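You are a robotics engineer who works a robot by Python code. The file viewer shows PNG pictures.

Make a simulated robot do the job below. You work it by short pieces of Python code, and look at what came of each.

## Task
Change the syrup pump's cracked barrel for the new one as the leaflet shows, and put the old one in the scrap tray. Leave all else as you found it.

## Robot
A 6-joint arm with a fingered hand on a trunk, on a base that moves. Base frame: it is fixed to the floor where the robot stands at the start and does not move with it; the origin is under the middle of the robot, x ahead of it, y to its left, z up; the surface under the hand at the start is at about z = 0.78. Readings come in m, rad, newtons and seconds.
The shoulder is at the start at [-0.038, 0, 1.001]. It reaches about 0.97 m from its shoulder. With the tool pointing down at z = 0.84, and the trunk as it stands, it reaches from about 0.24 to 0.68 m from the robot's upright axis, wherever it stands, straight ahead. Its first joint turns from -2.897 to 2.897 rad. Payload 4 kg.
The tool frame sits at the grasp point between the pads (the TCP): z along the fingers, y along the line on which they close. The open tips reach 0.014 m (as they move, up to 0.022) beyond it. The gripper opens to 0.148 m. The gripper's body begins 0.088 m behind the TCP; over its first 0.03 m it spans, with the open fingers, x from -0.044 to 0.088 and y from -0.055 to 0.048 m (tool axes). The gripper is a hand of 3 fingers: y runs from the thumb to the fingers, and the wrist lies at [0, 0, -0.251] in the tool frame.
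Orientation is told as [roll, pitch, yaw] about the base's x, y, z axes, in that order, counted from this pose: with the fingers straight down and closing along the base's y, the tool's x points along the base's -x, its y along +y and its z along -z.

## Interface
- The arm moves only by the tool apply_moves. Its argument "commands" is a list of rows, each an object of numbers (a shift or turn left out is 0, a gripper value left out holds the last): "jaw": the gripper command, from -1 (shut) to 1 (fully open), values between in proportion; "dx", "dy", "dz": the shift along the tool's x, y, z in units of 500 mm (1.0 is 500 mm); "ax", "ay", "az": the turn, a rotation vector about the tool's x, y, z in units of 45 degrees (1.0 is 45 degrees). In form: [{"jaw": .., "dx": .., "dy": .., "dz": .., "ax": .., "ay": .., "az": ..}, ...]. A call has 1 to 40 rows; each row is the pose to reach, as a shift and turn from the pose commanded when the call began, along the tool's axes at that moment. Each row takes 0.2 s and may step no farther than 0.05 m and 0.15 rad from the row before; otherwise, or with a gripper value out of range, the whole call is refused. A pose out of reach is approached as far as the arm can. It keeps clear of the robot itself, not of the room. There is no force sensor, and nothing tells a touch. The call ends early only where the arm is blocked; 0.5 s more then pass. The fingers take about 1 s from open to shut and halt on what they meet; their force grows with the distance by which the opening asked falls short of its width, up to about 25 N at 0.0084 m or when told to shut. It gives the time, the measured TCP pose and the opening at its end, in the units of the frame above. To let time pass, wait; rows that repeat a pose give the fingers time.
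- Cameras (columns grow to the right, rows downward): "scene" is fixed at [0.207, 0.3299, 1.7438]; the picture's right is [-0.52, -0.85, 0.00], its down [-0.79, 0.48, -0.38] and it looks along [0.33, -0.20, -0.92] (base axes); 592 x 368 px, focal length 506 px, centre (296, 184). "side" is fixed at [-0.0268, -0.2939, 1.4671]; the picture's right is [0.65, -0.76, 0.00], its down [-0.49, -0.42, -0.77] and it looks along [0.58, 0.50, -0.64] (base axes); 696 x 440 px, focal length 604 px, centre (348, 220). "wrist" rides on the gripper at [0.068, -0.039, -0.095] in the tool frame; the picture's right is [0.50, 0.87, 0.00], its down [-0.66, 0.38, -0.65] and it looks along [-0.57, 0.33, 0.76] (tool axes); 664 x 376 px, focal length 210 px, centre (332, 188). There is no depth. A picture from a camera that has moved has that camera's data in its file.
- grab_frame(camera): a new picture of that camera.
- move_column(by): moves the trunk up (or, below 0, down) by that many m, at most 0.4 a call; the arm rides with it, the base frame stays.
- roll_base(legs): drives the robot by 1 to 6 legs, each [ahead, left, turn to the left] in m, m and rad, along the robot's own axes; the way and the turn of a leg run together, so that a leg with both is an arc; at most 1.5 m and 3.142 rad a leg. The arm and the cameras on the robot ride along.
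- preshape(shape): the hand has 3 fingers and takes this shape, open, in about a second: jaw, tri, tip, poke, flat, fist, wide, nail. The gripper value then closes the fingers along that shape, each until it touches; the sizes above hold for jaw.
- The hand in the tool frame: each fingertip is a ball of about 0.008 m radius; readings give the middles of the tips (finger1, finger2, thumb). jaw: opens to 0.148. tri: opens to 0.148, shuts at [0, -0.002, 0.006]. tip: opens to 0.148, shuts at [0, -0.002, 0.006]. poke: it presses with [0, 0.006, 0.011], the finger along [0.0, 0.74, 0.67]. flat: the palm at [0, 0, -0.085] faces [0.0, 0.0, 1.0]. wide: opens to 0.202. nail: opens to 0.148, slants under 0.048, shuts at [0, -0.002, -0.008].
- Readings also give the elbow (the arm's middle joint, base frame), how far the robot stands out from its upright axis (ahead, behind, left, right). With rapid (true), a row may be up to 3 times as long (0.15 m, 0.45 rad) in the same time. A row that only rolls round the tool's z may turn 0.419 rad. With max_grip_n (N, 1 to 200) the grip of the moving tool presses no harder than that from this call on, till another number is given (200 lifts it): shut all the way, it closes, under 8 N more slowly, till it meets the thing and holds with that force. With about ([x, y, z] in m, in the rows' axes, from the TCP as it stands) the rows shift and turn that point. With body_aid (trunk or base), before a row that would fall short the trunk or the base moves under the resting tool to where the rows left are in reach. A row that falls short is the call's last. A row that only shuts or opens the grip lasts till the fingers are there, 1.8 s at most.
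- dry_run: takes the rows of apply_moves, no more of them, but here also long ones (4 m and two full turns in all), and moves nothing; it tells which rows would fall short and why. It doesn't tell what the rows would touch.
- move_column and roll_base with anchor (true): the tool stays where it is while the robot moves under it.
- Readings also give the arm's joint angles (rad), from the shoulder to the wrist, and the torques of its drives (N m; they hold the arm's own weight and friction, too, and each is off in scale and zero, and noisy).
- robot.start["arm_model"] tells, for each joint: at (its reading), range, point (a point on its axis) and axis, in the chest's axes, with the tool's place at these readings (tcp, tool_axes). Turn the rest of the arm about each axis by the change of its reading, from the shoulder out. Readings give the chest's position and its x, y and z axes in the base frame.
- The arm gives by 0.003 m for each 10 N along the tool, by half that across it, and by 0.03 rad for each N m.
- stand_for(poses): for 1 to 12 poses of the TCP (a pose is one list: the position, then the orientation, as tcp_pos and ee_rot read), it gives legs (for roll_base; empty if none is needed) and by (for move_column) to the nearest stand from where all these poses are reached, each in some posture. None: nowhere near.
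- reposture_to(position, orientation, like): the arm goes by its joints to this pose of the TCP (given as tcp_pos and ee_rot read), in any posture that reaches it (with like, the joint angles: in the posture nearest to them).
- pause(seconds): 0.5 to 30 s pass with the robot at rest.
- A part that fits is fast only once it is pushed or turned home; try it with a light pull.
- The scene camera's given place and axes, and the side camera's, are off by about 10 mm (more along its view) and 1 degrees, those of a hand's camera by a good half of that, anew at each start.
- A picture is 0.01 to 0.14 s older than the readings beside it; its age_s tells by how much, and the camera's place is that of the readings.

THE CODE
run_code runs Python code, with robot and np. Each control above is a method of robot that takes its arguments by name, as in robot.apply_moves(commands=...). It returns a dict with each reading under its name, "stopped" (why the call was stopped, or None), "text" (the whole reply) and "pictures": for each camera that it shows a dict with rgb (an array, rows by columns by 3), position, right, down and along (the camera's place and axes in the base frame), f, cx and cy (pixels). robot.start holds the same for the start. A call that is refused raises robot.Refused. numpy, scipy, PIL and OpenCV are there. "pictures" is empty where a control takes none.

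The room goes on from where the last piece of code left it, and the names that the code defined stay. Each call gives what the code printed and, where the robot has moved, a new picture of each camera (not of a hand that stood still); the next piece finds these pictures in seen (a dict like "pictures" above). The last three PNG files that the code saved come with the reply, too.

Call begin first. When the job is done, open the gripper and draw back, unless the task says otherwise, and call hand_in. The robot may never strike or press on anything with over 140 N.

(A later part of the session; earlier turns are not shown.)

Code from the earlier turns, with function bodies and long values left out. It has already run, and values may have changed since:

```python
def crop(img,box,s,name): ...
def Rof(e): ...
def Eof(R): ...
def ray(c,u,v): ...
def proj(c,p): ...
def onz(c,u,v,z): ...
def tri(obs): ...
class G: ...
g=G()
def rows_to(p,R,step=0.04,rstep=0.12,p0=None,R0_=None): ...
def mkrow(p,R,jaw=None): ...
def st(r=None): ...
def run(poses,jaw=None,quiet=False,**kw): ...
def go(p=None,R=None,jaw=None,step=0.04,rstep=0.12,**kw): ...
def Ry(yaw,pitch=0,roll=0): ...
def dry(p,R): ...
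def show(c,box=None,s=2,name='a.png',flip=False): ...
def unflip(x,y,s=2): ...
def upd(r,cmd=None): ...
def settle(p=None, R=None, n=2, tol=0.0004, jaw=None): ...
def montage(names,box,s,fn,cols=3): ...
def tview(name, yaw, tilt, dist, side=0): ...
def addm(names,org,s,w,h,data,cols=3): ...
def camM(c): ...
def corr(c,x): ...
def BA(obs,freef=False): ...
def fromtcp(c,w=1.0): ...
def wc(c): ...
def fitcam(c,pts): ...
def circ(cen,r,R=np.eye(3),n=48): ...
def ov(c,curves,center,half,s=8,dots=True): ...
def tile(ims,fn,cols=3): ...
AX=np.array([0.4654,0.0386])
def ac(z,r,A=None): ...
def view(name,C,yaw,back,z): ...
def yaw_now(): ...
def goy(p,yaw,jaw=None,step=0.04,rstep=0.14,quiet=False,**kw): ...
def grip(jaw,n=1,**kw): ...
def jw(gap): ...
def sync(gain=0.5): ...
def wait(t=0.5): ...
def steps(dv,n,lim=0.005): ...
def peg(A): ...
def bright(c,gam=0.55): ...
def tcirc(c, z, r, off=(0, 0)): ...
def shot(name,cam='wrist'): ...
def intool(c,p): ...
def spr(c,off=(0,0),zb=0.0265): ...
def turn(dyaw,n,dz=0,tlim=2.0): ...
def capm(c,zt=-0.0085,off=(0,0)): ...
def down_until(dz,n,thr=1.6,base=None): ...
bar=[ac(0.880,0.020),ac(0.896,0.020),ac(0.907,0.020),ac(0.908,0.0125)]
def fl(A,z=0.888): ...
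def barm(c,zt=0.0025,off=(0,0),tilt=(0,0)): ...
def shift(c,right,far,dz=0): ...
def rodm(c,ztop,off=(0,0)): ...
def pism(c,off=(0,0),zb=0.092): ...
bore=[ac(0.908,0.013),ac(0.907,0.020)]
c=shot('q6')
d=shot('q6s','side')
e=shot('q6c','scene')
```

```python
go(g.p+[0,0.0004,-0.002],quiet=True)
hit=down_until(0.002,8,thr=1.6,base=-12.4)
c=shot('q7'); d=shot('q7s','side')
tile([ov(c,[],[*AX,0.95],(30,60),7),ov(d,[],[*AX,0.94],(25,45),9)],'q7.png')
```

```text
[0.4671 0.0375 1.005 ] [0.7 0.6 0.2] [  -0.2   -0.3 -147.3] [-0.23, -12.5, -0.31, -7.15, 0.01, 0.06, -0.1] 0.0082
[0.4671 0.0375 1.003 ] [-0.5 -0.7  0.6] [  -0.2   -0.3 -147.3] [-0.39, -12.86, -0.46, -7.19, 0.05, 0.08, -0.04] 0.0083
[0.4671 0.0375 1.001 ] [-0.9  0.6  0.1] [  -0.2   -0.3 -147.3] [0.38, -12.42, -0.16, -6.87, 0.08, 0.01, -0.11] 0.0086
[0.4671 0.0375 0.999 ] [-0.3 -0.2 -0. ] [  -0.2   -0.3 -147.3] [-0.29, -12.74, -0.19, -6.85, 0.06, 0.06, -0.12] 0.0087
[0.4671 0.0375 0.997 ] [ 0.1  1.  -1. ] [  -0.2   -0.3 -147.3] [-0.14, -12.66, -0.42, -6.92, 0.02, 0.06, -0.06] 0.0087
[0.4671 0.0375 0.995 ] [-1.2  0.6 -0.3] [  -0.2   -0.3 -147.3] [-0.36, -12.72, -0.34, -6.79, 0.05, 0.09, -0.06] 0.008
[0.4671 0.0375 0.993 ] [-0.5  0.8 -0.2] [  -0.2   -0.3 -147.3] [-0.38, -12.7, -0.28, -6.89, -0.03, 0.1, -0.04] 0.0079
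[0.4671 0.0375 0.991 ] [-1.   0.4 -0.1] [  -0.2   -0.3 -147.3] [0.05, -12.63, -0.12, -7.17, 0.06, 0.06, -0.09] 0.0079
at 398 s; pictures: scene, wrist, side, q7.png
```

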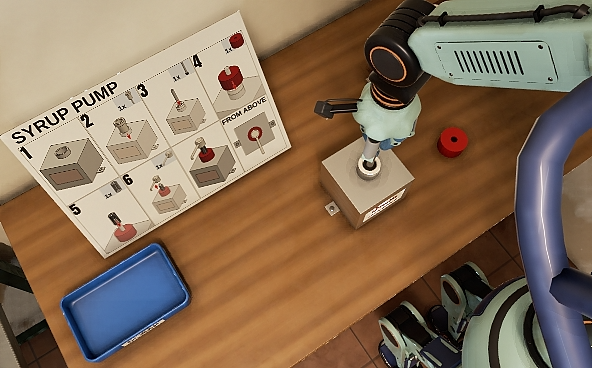

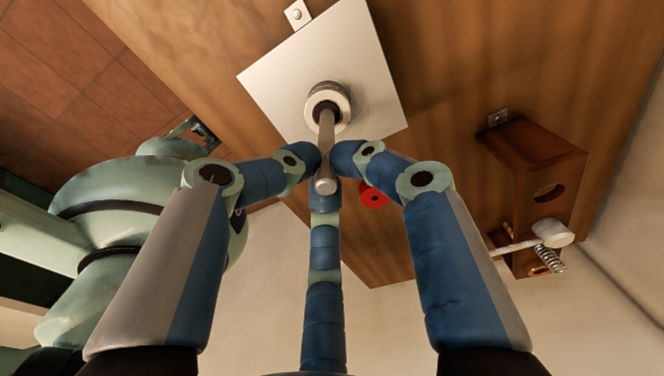

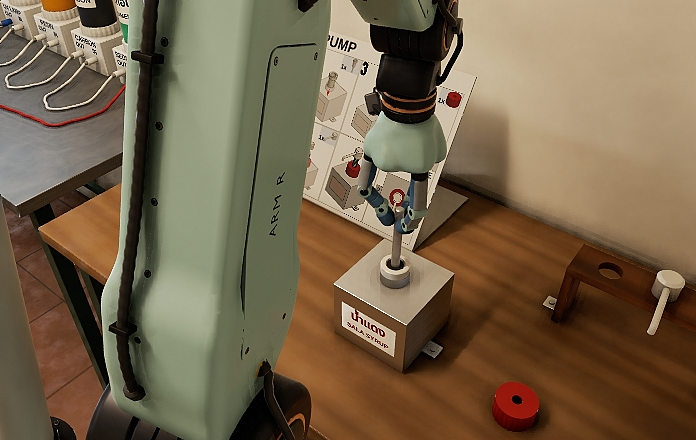

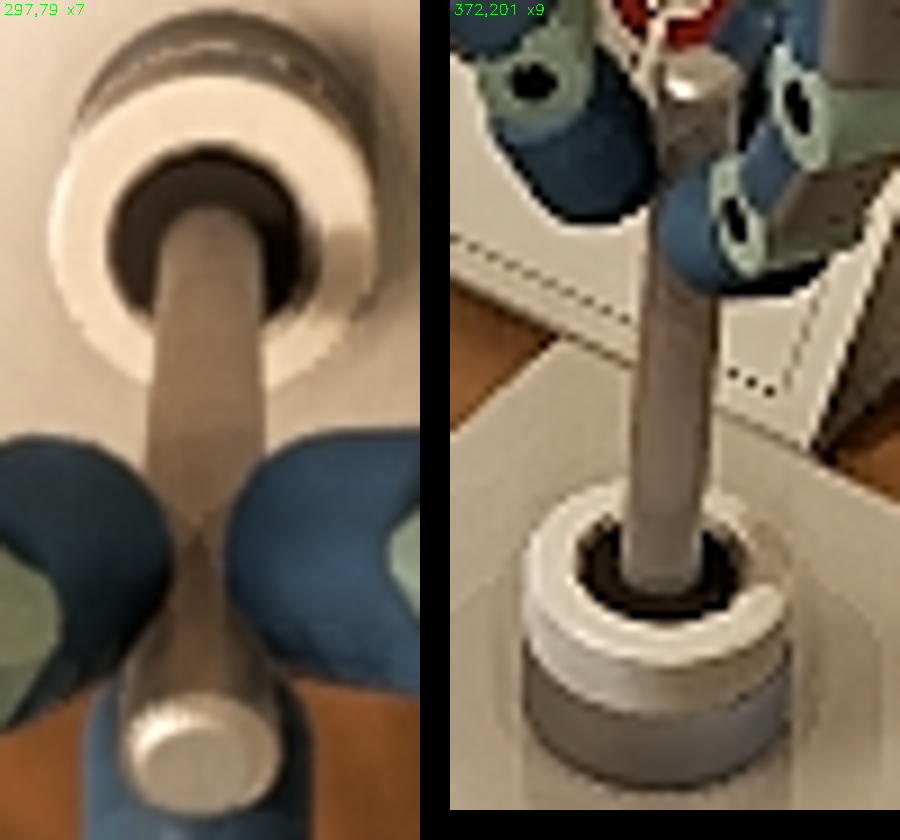

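```python
go([0.4660,0.0382,0.960],step=0.004); wait()
hit=down_until(0.001,9,thr=1.2,base=g.last['joint torques'][1])
grip(jw(0.016),2); grip(jw(0.04),2)
go(g.p+[0,0,0.04],step=0.01); wait()
c=shot('q8'); d=shot('q8s','side'); e=shot('q8c','scene'); print(c['tp'])
m=bar+[ac(0.964,0.006)]
tile([ov(c,m,[*AX,0.935],(30,50),8),ov(d,m,[*AX,0.93],(25,40),10),ov(e,m,[*AX,0.93],(18,25),14)],'q8.png')
```

```text
t 399.7 tcp [0.4665 0.0379 0.9611] rot [  -0.2   -0.3 -147.3] gap 0.008 q [-0.29, 0.091, 0.0, 2.121, -0.065, 0.78, 1.333] stop None
   meas [0.4665 0.0379 0.9613] [  -0.17   -0.29 -147.31] meas-model mm [ 0.5 -0.3  1.3] tq [-0.27, -13.26, -0.47, -6.61, 0.03, 0.1, -0.09]
[0.466  0.0382 0.959 ] [-0.6 -0.3  0.5] [  -0.2   -0.3 -147.3] [-0.09, -13.45, -0.45, -6.33, 0.08, 0.07, -0.03] 0.0084
[0.466  0.0382 0.958 ] [-0.5 -0.4  1.3] [  -0.2   -0.3 -147.3] [0.04, -13.4, -0.36, -6.3, 0.13, 0.04, -0.08] 0.0084
[0.466  0.0382 0.957 ] [0.5 2.  1.8] [  -0.2   -0.3 -147.3] [-0.27, -13.04, -0.13, -6.54, 0.05, 0.07, -0.08] 0.0084
[0.466  0.0382 0.956 ] [0.1 0.3 1.6] [  -0.2   -0.3 -147.3] [-0.83, -12.95, -0.31, -6.88, 0.02, 0.03, -0.06] 0.0087
[0.466  0.0382 0.955 ] [-0.9  0.3  1.9] [  -0.2   -0.3 -147.3] [-0.28, -13.54, -0.49, -6.42, 0.05, 0.06, -0.1] 0.0088
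[0.466  0.0382 0.954 ] [-0.4  0.8  1.7] [  -0.2   -0.3 -147.3] [-0.2, -13.31, -0.23, -6.28, 0.09, 0.09, -0.11] 0.0087
[0.466  0.0382 0.953 ] [0.  1.  1.2] [  -0.2   -0.3 -147.3] [-0.09, -13.63, -0.26, -6.55, 0.07, 0.12, -0.07] 0.0081
[0.466  0.0382 0.952 ] [-0.2  0.4  0.3] [  -0.2   -0.3 -147.3] [-0.31, -13.58, -0.51, -6.31, 0.06, 0.07, -0.07] 0.008
[0.466  0.0382 0.951 ] [-0.9 -1.   2. ] [  -0.2   -0.3 -147.3] [0.01, -12.55, -0.44, -5.22, 0.01, 0.22, -0.1] 0.008
jaw -0.784 gap 0.0141 tips [[0.0139, 0.0069, 0.0064], [-0.0141, 0.0067, 0.006], [-0.0001, -0.0152, 0.0056]] None
jaw -0.459 gap 0.0401 tips [[0.0241, 0.0147, 0.0056], [-0.0238, 0.0145, 0.0062], [-0.0002, -0.0278, 0.0059]] None
t 409.9 tcp [0.4645 0.0373 0.9918] rot [  -0.2   -0.3 -147.3] gap 0.0401 q [-0.295, 0.033, 0.0, 2.087, -0.061, 0.867, 1.332] stop None
   meas [0.4646 0.0374 0.9918] [  -0.17   -0.29 -147.31] meas-model mm [-1.4 -0.8  0.8] tq [-0.1, -12.04, -0.3, -6.91, 0.01, 0.06, -0.03]
[0.4645 0.0379 0.9917]
at 410 s; pictures: scene, wrist, side, q8.png
```

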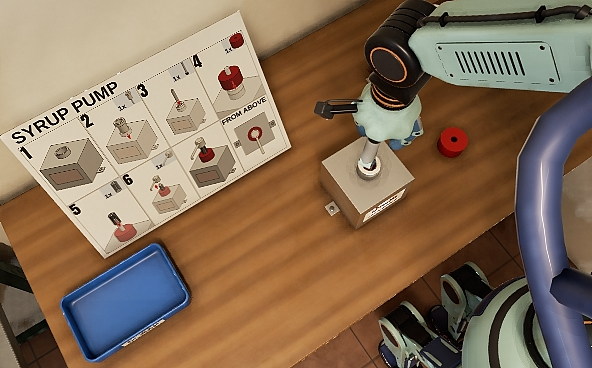

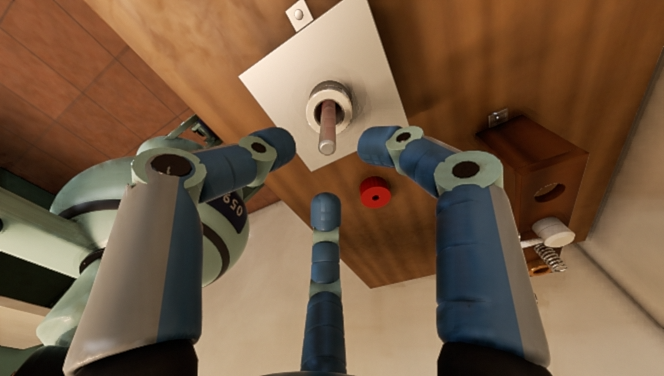

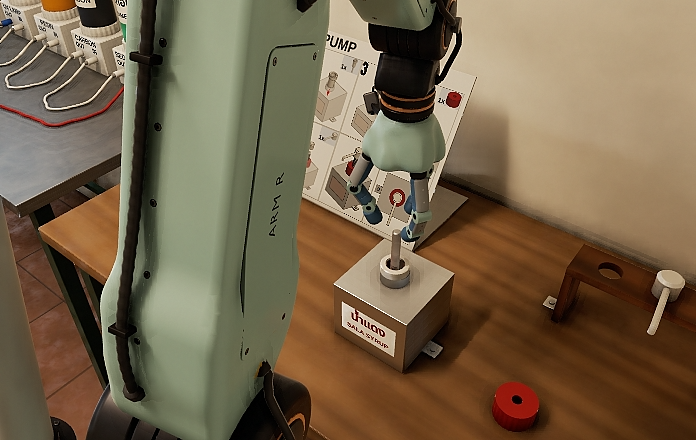

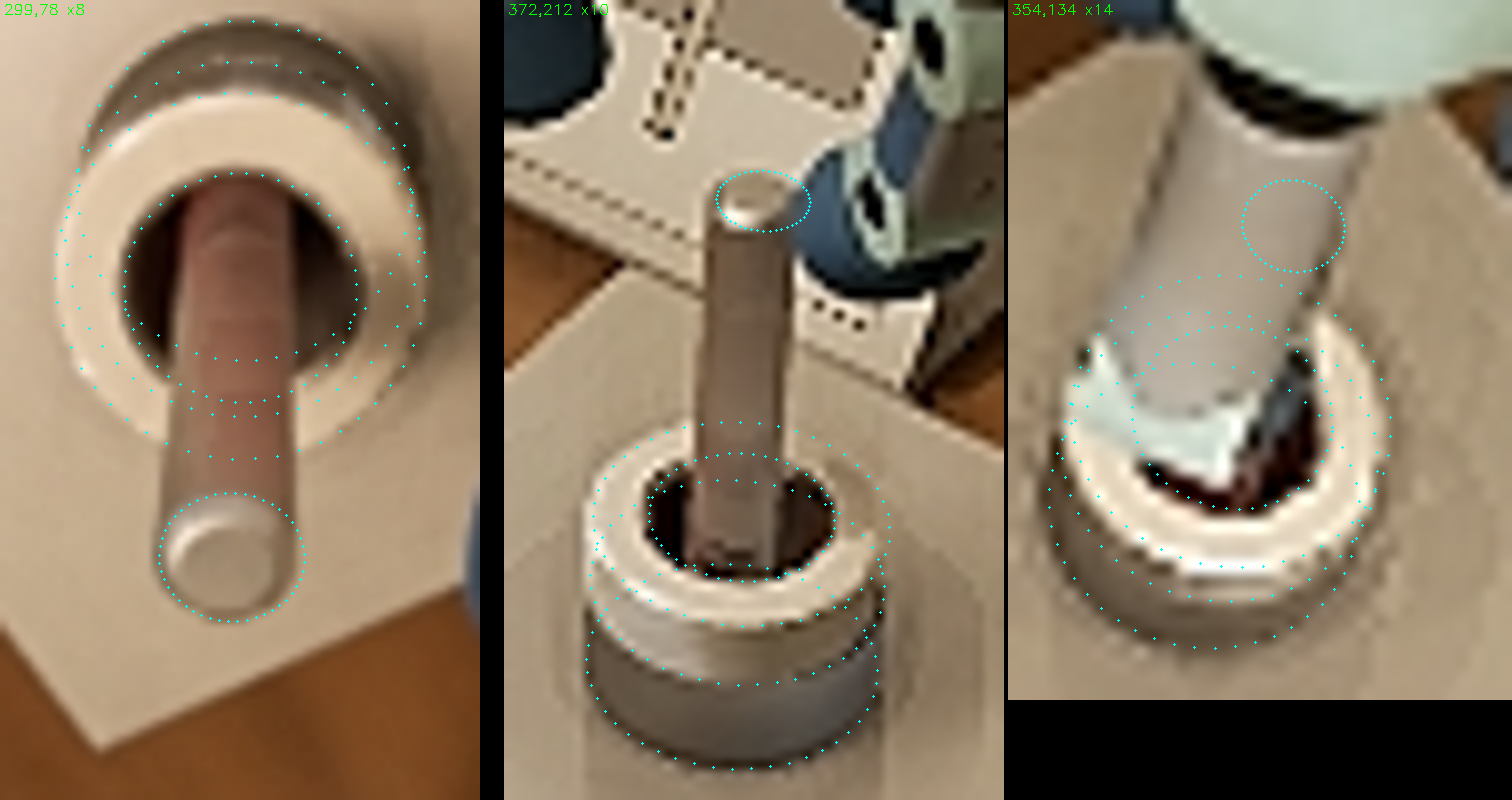

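```python
go(g.p+[0,0,0.03]); grip(jw(0.075))
CPa=np.array([0.451,-0.169])
goy([*CPa,1.02],-30); go([*CPa,0.85]); wait(); sync(0.5)
go([*CPa,0.804],step=0.01); wait(); 
c=shot('d0'); print(c['tp'])
tile([ov(bright(c,0.8),capm(c,c['tp'][2]-0.8115),[*CPa,0.80],(65,65),6)],'d0.png')
```

```text
t 411.1 tcp [0.4641 0.0374 1.0219] rot [  -0.2   -0.2 -147.3] gap 0.0403 q [-0.295, -0.01, 0.0, 2.046, -0.056, 0.953, 1.326] stop None
jaw 0.014 gap 0.0746 tips [[0.0381, 0.0229, 0.0059], [-0.0393, 0.021, 0.0064], [-0.0004, -0.0458, 0.0058]] None
t 415.5 tcp [ 0.4529 -0.1697  1.0214] rot [  0.2  -0.2 -29.9] gap 0.0746 q [0.298, -0.045, 0.0, 2.094, 0.065, 0.93, -1.379] stop None
t 416.9 tcp [ 0.4514 -0.1698  0.851 ] rot [  0.2  -0.1 -29.9] gap 0.0747 q [0.279, 0.295, 0.0, 2.248, 0.113, 0.438, -1.422] stop None
   meas [ 0.4514 -0.1699  0.8508] [  0.17  -0.23 -29.91] meas-model mm [ 0.4 -0.9  0.8] tq [1.04, -15.38, -0.46, -4.38, 0.0, 0.14, -0.08]
t 418.7 tcp [ 0.4522 -0.1694  0.8035] rot [  0.2  -0.1 -29.9] gap 0.0747 q [0.271, 0.419, 0.0, 2.248, 0.15, 0.314, -1.456] stop None
   meas [ 0.4519 -0.1694  0.8038] [  0.17  -0.23 -29.91] meas-model mm [ 0.9 -0.4 -0.2] tq [0.98, -16.47, -0.36, -3.47, 0.02, 0.07, -0.04]
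[ 0.4515 -0.1693  0.804 ]
at 419 s; pictures: scene, wrist, side, d0.png
```

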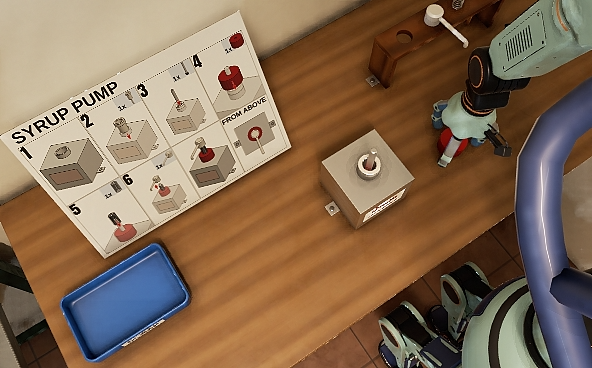

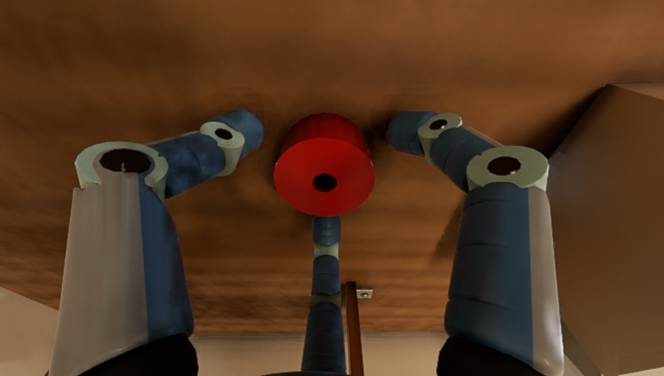

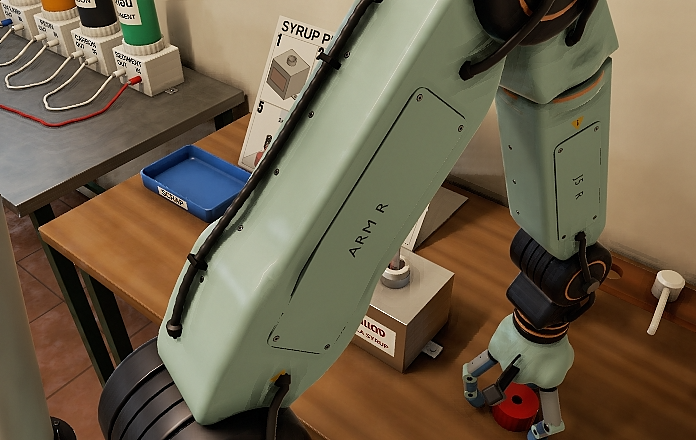

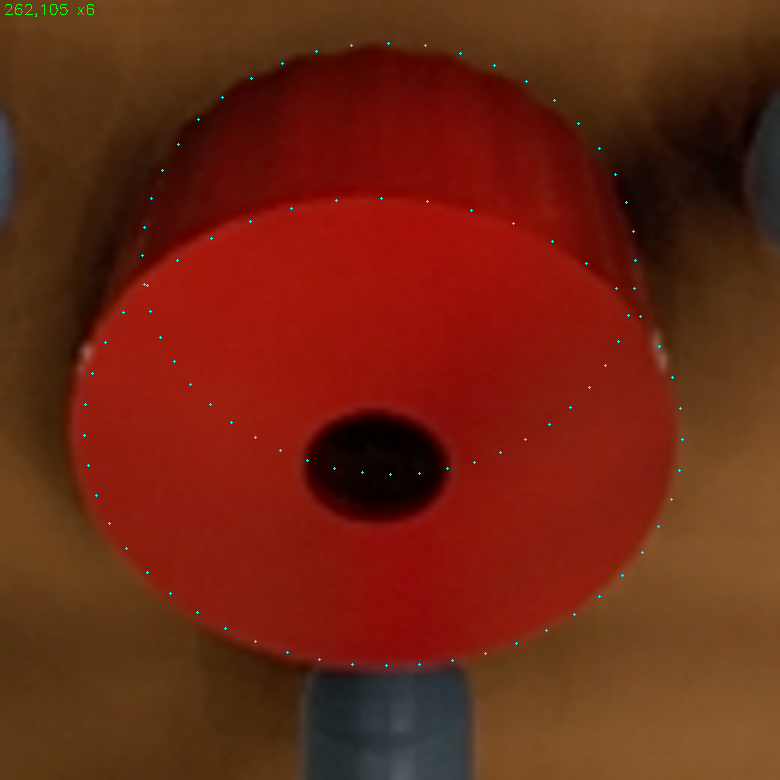

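```python
shift(c,-0.6,0,0)
grip(jw(0.060)); grip(-1,2,max_grip_n=25); wait()
go(g.p+[0,0,0.02],step=0.008); go([*CPa,1.045],step=0.035)
goy([*AX,1.045],10,step=0.03); wait(); sync(0.5)
go([*AX,1.035]); wait()
c=shot('d1'); d=shot('d1s','side'); e=shot('d1c','scene'); print(c['tp'])
def axm(c): return [tcirc(c,c['tp'][2]-0.964,0.006),tcirc(c,c['tp'][2]-0.907,0.020),tcirc(c,-0.0085,0.0065)]
tile([ov(c,capm(c)+axm(c),c['tp']+[0,0,-0.03],(55,70),6),ov(d,capm(c)+axm(c),[*AX,0.98],(35,65),7)],'d1.png')
```

```text
meas [ 0.4519 -0.1693  0.8038] [  0.17  -0.23 -29.91] meas-model mm [ 0.9  0.3 -0.2] tq [0.9, -16.31, -0.43, -3.55, 0.01, 0.1, -0.07]
jaw -0.189 gap 0.0594 tips [[0.032, 0.0189, 0.0057], [-0.0326, 0.0191, 0.0063], [0.0, -0.0383, 0.0057]] None
jaw -1 gap 0.0489 tips [[0.0273, 0.0164, 0.0051], [-0.028, 0.0169, 0.0053], [0.0001, -0.0294, 0.0058]] None
   meas [ 0.4519 -0.1693  0.8037] [  0.17  -0.23 -29.91] meas-model mm [ 0.9  0.3 -0.3] tq [0.65, -16.45, -0.44, -3.74, 0.01, 0.1, -0.04]
t 424.1 tcp [ 0.4501 -0.1703  0.8243] rot [  0.2  -0.2 -30.1] gap 0.0491 q [0.276, 0.363, 0.0, 2.257, 0.133, 0.361, -1.44] stop None
t 426.0 tcp [ 0.4535 -0.1677  1.0431] rot [  0.2  -0.3 -30. ] gap 0.0491 q [0.297, -0.077, 0.0, 2.058, 0.059, 0.998, -1.37] stop None
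t 427.8 tcp [0.4659 0.0409 1.0451] rot [-0.1  0.1 10. ] gap 0.0491 q [-0.311, -0.037, 0.0, 2.004, -0.061, 1.018, -1.407] stop None
   meas [0.4658 0.0417 1.0457] [ 0.06  0.11 10.08] meas-model mm [0.4 3.1 0.7] tq [0.25, -12.18, -0.6, -7.36, 0.02, 0.04, -0.09]
t 428.8 tcp [0.4653 0.0395 1.0349] rot [ 0.1  0.1 10.1] gap 0.0491 q [-0.305, -0.026, 0.0, 2.025, -0.058, 0.986, -1.412] stop None
   meas [0.4653 0.0395 1.0349] [ 0.06  0.   10.08] meas-model mm [-0.1  0.9 -0.1] tq [-0.21, -11.68, -0.52, -7.32, -0.05, 0.09, -0.07]
[0.4657 0.0399 1.0352]
at 429 s; pictures: scene, wrist, side, d1.png
```

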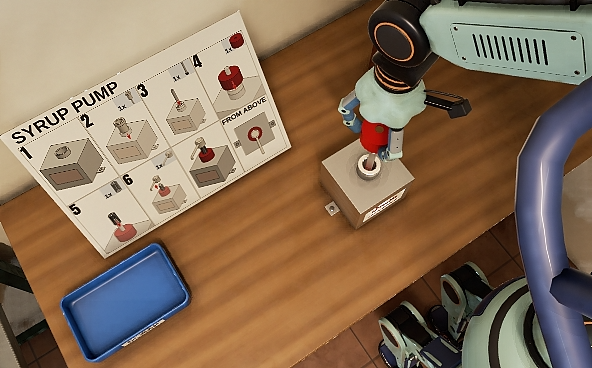

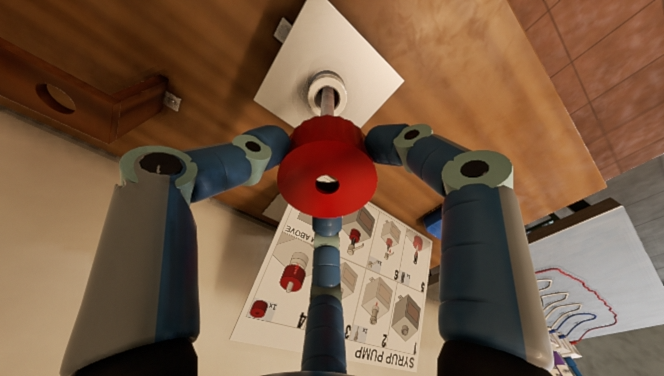

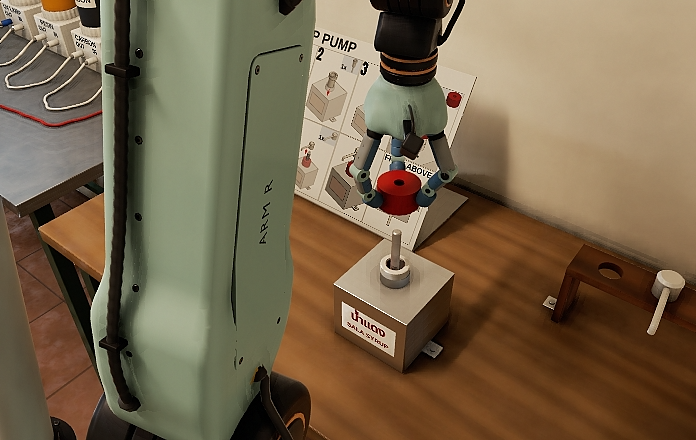

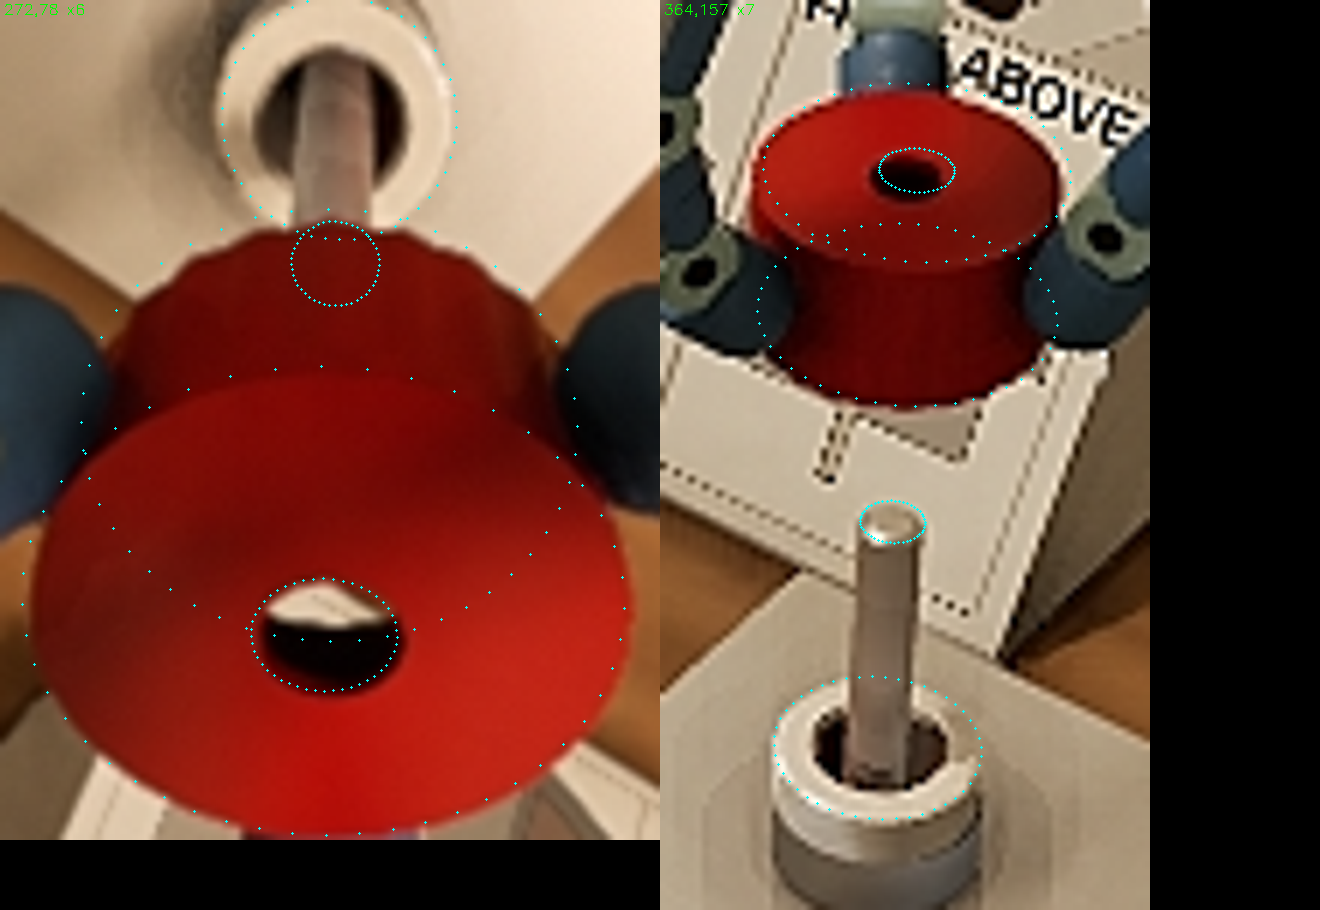

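```python
shift(c,-1.1,-0.6,-0.03)
go(g.p+[0,0,-0.038],step=0.008); wait()
c=shot('d2'); d=shot('d2s','side'); print(c['tp'])
tile([ov(bright(c,0.7),axm(c),c['tp']+[0,0,-0.015],(50,60),7),ov(bright(d,0.7),[ac(0.964,0.006)],[*AX,0.95],(30,42),10)],'d2.png')
```

```text
meas [0.4664 0.037  1.0036] [ 0.06  0.   10.08] meas-model mm [ 0.8 -0.4 -1.4] tq [-0.01, -12.61, -0.08, -7.16, 0.0, 0.11, -0.04]
t 431.8 tcp [0.4647 0.0371 0.9658] rot [ 0.1  0.1 10.1] gap 0.0491 q [-0.29, 0.072, 0.0, 2.122, -0.065, 0.789, -1.414] stop None
   meas [0.4647 0.0371 0.966 ] [ 0.06  0.   10.08] meas-model mm [-0.9 -0.3 -1. ] tq [-0.31, -12.96, -0.29, -6.5, -0.01, 0.07, -0.08]
[0.4647 0.0375 0.9661]
at 432 s; pictures: scene, wrist, side, d2.png
```

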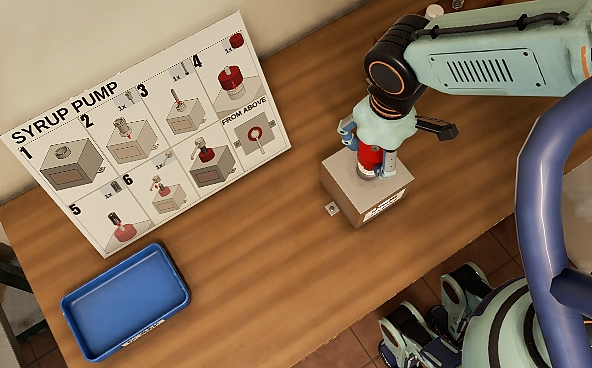

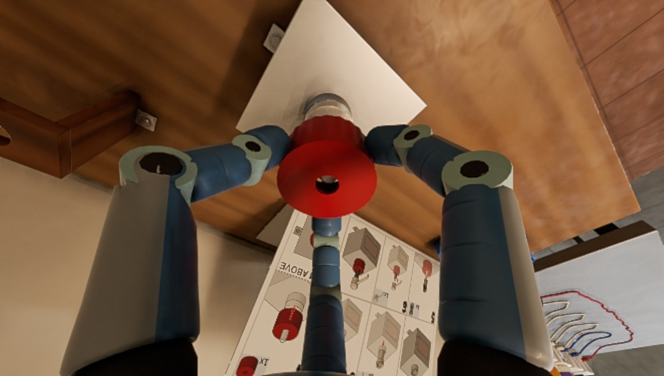

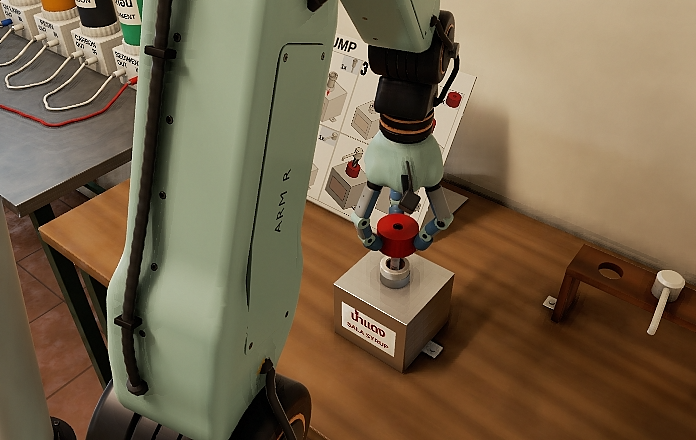

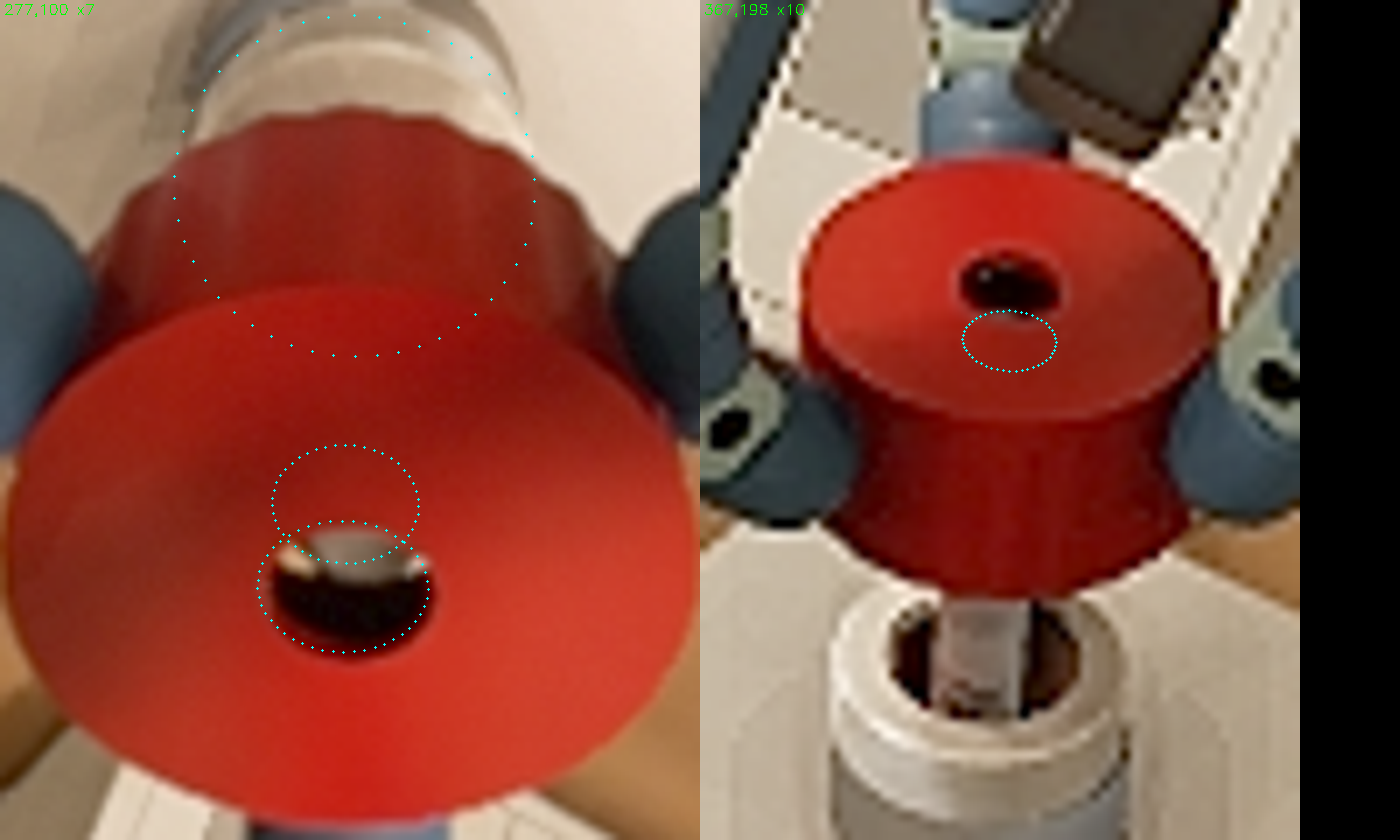

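```python
shift(c,0.3,1.3,0)
hit=down_until(0.0015,9,thr=1.6,base=-13.1)
c=shot('d3'); d=shot('d3s','side'); print(c['tp'])
tile([ov(bright(c,0.7),axm(c),c['tp']+[0,0,-0.015],(50,60),7),ov(bright(d,0.7),[ac(0.964,0.006)],[*AX,0.94],(30,42),10)],'d3.png')
```

```text
meas [0.4657 0.0385 0.9677] [ 0.06  0.   10.08] meas-model mm [-0.8  0.1  0.7] tq [-0.13, -13.14, -0.44, -6.44, -0.01, 0.11, -0.07]
[0.4665 0.0384 0.9655] [-0.5 -0.3 -0.8] [ 0.1  0.  10.1] [-0.14, -13.1, -0.23, -6.34, 0.0, 0.0, -0.06] 0.0486
[0.4665 0.0384 0.964 ] [-1.6 -1.2 -0.5] [ 0.1  0.  10.1] [-0.27, -12.73, -0.37, -6.45, -0.06, 0.05, -0.05] 0.0486
[0.4665 0.0384 0.9625] [-2.1  0.1 -0.4] [ 0.1  0.1 10.1] [-0.08, -12.98, -0.37, -6.2, -0.04, 0.04, -0.08] 0.0486
[0.4665 0.0384 0.961 ] [-1.4 -1.4 -0.4] [ 0.1  0.1 10.1] [-0.12, -13.32, -0.51, -6.71, 0.03, 0.01, -0.1] 0.0486
[0.4665 0.0384 0.9595] [-0.9 -0.6 -0. ] [ 0.1  0.1 10.1] [0.06, -12.95, -0.3, -6.1, -0.01, 0.03, -0.08] 0.0486
[0.4665 0.0384 0.958 ] [-0.3 -1.   0.4] [ 0.1  0.1 10.1] [-0.08, -13.03, -0.31, -6.06, -0.02, 0.02, -0.03] 0.0486
[0.4665 0.0384 0.9565] [0.6 0.4 1.8] [ 0.1  0.1 10.1] [-0.28, -13.33, -0.42, -6.41, -0.05, 0.18, -0.03] 0.0486
[0.4665 0.0384 0.955 ] [-0.2 -1.4 -0.2] [ 0.1  0.  10.1] [-0.18, -13.09, -0.41, -6.43, 0.0, 0.06, -0.08] 0.0486
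[0.4665 0.0384 0.9535] [ 0.3 -0.   0.1] [ 0.1  0.  10.1] [-0.01, -13.15, -0.3, -6.03, -0.01, 0.08, -0.06] 0.0486
[0.4664 0.0387 0.953 ]
at 438 s; pictures: scene, wrist, side, d3.png
```

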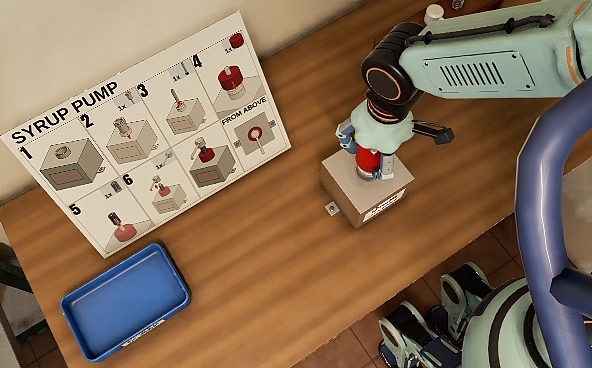

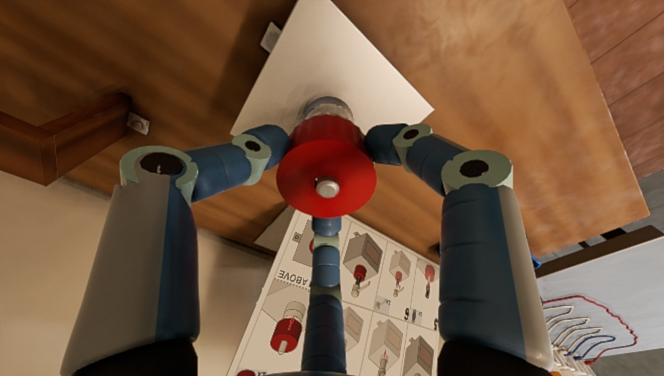

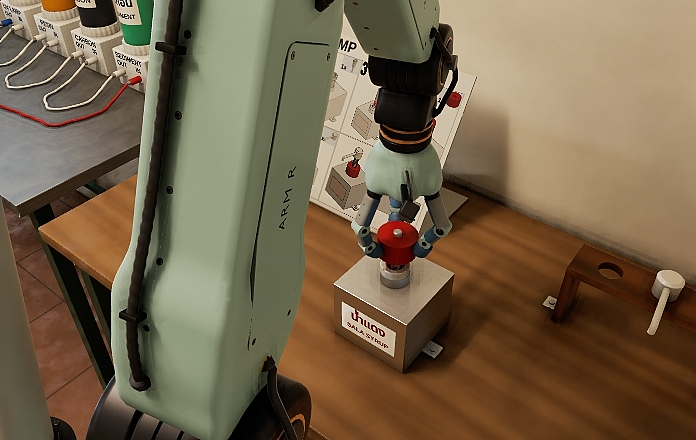

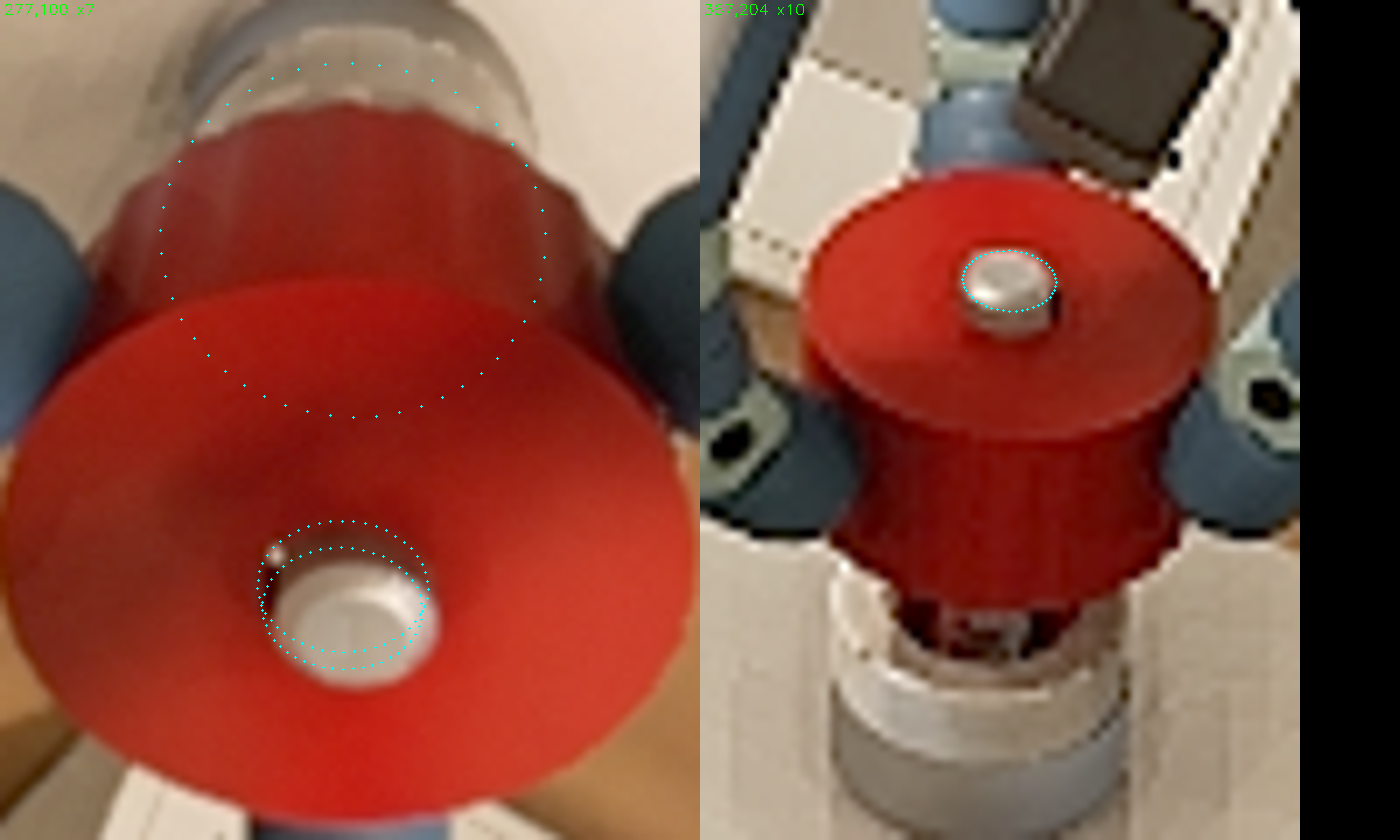

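```python
goy([0.4662,0.0386,0.938],70,step=0.004); wait()
hit=down_until(0.003,5,thr=1.8,base=-13.8)
if not hit: hit=down_until(0.001,14,thr=1.8,base=-14.3)
c=shot('d4'); d=shot('d4s','side'); print(c['tp'])
cap2=[ac(0.891,0.0265),ac(0.922,0.0265),ac(0.964,0.006)]
tile([ov(c,cap2,[*AX,0.92],(60,70),5),ov(d,cap2,[*AX,0.92],(40,50),7)],'d4.png')
```

```text
t 439.8 tcp [0.4662 0.037  0.9388] rot [ 0.2  0.  70.1] gap 0.0486 q [-0.284, 0.129, 0.0, 2.143, -0.07, 0.714, -2.457] stop None
   meas [0.4661 0.0372 0.9388] [ 0.06  0.17 69.9 ] meas-model mm [-0.1 -1.4  0.8] tq [-0.01, -13.81, -0.57, -6.39, -0.03, 0.05, -0.05]
[0.4662 0.0386 0.935 ] [ 0.6 -0.9  1.2] [ 0.1  0.2 69.9] [-0.03, -13.54, -0.3, -6.02, -0.05, 0.0, -0.01] 0.0486
[0.4662 0.0386 0.932 ] [-0.1  0.8  0.9] [ 0.1  0.2 69.9] [0.34, -13.56, -0.35, -6.2, 0.04, -0.01, -0.12] 0.049
[0.4662 0.0386 0.929 ] [-0.9 -0.5  0.1] [ 0.1  0.2 69.9] [0.21, -14.44, -0.34, -5.71, -0.06, -0.04, -0.13] 0.049
[0.4662 0.0386 0.926 ] [-0.1  0.2  1. ] [ 0.1  0.2 69.9] [0.19, -14.28, -0.44, -5.62, 0.06, 0.02, -0.11] 0.0489
[0.4662 0.0386 0.923 ] [-0.2 -2.5  1.4] [ 0.1  0.2 69.9] [-0.27, -14.55, -0.42, -5.51, -0.02, 0.01, -0.07] 0.0489
[0.4662 0.0386 0.922 ] [-1.  -1.9  1.6] [ 0.1  0.2 69.9] [-0.05, -13.77, -0.28, -5.67, -0.03, 0.01, -0.02] 0.0489
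[0.4662 0.0386 0.921 ] [ 0.4 -0.9  0.2] [ 0.1  0.2 69.9] [-0.56, -14.1, -0.48, -6.05, -0.03, 0.05, -0.07] 0.0489
[0.4662 0.0386 0.92  ] [ 1.4 -1.   0. ] [ 0.1  0.2 69.9] [-0.12, -13.85, -0.36, -5.43, -0.02, 0.05, -0.06] 0.0489
[0.4662 0.0386 0.919 ] [-0.4 -0.4  1.1] [ 0.1  0.2 69.9] [-0.01, -14.01, -0.27, -5.84, -0.05, -0.01, -0.07] 0.0489
[0.4662 0.0386 0.918 ] [ 0.4 -0.8  0.6] [ 0.1  0.2 69.9] [0.06, -13.73, -0.43, -5.93, 0.08, 0.02, -0.12] 0.0489
[0.4662 0.0386 0.917 ] [-1.8 -0.5 -1.6] [ 0.1  0.2 69.9] [-0.06, -14.14, -0.23, -5.65, -0.04, -0.02, -0.06] 0.0489
[0.4662 0.0386 0.916 ] [-1.9 -1.  -0.6] [ 0.1  0.2 69.9] [0.37, -14.02, -0.27, -4.78, -0.12, 0.47, -0.11] 0.0489
[0.4662 0.0386 0.915 ] [-0.2 -1.5 -0.2] [ 0.1  0.2 69.9] [-0.16, -15.1, -0.35, -5.15, -0.14, 0.55, -0.05] 0.0489
[0.4662 0.0386 0.914 ] [-0.3 -1.6  0.8] [-0.1  0.2 69.9] [1.19, -13.98, -0.41, -4.41, -0.23, 0.66, -0.11] 0.0489
[0.4662 0.0386 0.913 ] [-0.2 -1.6  1.6] [ 0.  -0.1 70. ] [0.91, -12.02, -0.26, -3.78, -0.32, 0.61, -0.09] 0.0489
contact
[0.4661 0.037  0.9147]
at 448 s; pictures: scene, wrist, side, d4.png
```

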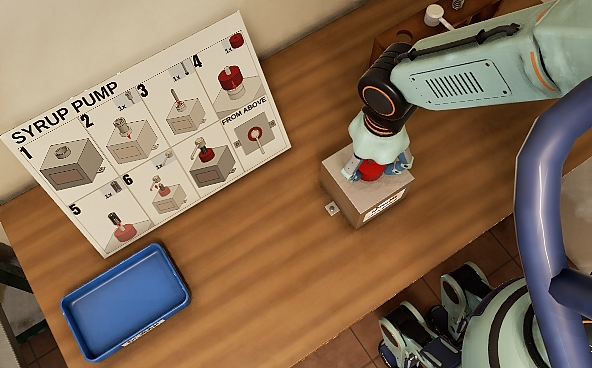

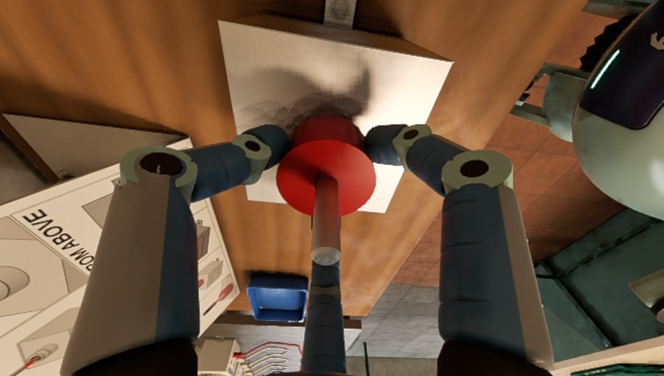

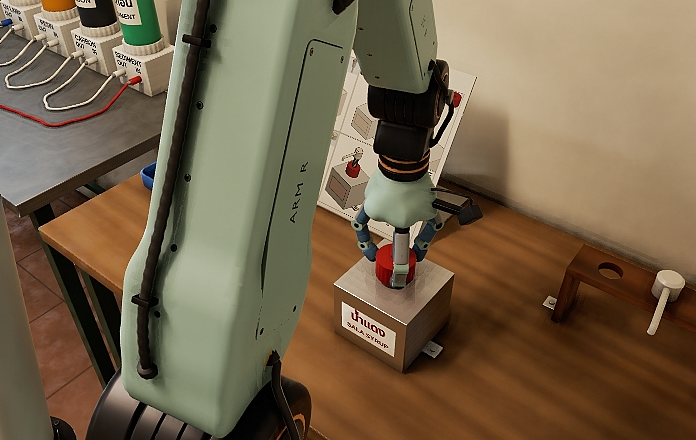

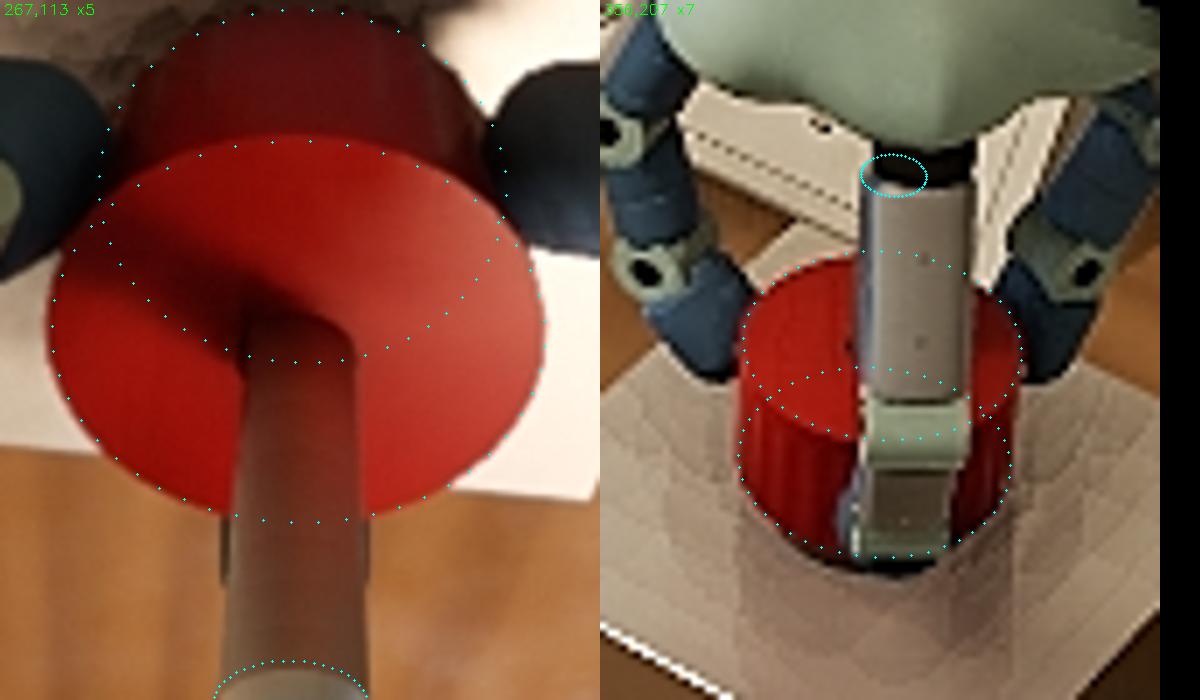

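```python
turn(-20,15,dz=-0.000167,tlim=0.8)
g.screwed=70-yaw_now()
c=shot('d5'); d=shot('d5s','side'); print(c['tp'])
tile([ov(c,cap2,[*AX,0.92],(60,70),5),ov(d,cap2,[*AX,0.92],(40,50),7)],'d5.png')
steps([0,0,0.0013],3,lim=0.006)
```

```text
50.0 0.9128 [-0.4 -1.5  1.6] [0.2 0.1 0. ] [0.34, -12.48, -0.29, -4.77, -0.04, 0.27, -0.04] 0.0489
30.0 0.9127 [-0.6 -1.5  1.6] [ 0.1 -0.2  0.2] [-0.21, -12.41, -0.28, -5.0, -0.13, 0.2, -0.04] 0.0488
10.0 0.9125 [-0.9 -0.9  0.1] [ 0.1 -0.1  0. ] [0.07, -12.11, -0.41, -4.14, -0.17, 0.01, -0.08] 0.0491
-10.0 0.9123 [-1.  -0.8  0.3] [-0.1 -0.   0. ] [1.26, -12.49, -0.49, -5.43, -0.17, -0.02, 0.03] 0.0491
-30.0 0.9122 [-1.3 -0.6  0. ] [-0.1 -0.   0.1] [1.17, -11.57, -0.27, -5.06, -0.28, -0.27, -0.05] 0.0491
-50.0 0.912 [-0.5 -1.1  0.8] [-0.   0.   0.1] [1.49, -11.61, -0.46, -5.1, -0.25, -0.12, -0.04] 0.0491
-70.0 0.9118 [-0.5 -0.8  0.8] [-0.1  0.2  0.2] [1.23, -11.48, -0.37, -4.95, -0.33, -0.17, 0.0] 0.0491
-90.0 0.9117 [-0.5 -0.7  0.9] [ 0.1  0.2 -0.1] [1.88, -12.3, -0.57, -4.52, -0.63, 0.29, -0.03] 0.0491
-110.0 0.9115 [-0.2 -0.6  0.9] [-0.1 -0.3 -0.2] [1.82, -12.43, -0.43, -4.77, -0.51, 0.37, -0.08] 0.0495
-130.0 0.9113 [-0.4  0.3  0.8] [0.1 0.1 0.1] [2.15, -12.6, -0.46, -4.64, -0.54, 0.46, -0.03] 0.0498
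-150.0 0.9112 [-0.1  0.4  0.6] [ 0.1  0.3 -0.2] [1.84, -12.43, -0.31, -4.62, -0.5, 0.38, -0.08] 0.0498
-170.0 0.911 [0.  0.5 0.6] [ 0.2 -0.   0.1] [0.49, -13.13, -0.23, -4.52, -0.16, 0.22, -0.01] 0.0498
-190.0 0.9108 [0.6 1.7 0.3] [ 0.  -0.1 -0. ] [1.65, -12.44, -0.4, -4.94, -0.54, 0.27, -0.13] 0.0498
-210.0 0.9107 [0.5 1.7 0.2] [0.3 0.1 0.3] [1.42, -13.01, -0.52, -3.83, -0.27, 0.54, -0.07] 0.0498
-230.0 0.9105 [0.4 1.7 0.2] [0.  0.  0.1] [0.65, -12.73, -0.38, -2.87, 0.0, 0.89, -0.07] 0.0498
[0.4654 0.0394 0.9108]
[0.4662 0.0386 0.9118] [ 0.5  1.6 -0.9] [  0.1  -0.1 130.1] [1.18, -13.48, -0.29, -4.61, -0.21, 0.88, -0.09] 0.0498
[0.4662 0.0386 0.9131] [ 0.4  1.7 -2.1] [  0.1  -0.1 130.1] [0.12, -14.33, -0.45, -4.0, -0.09, 1.15, 0.01] 0.0498
[0.4662 0.0386 0.9144] [ 0.6  1.8 -3.2] [  0.3  -0.2 130.2] [-0.24, -16.03, -0.44, -6.26, 0.0, 0.55, -0.09] 0.0498
at 464 s; pictures: scene, wrist, side, d5.png
```

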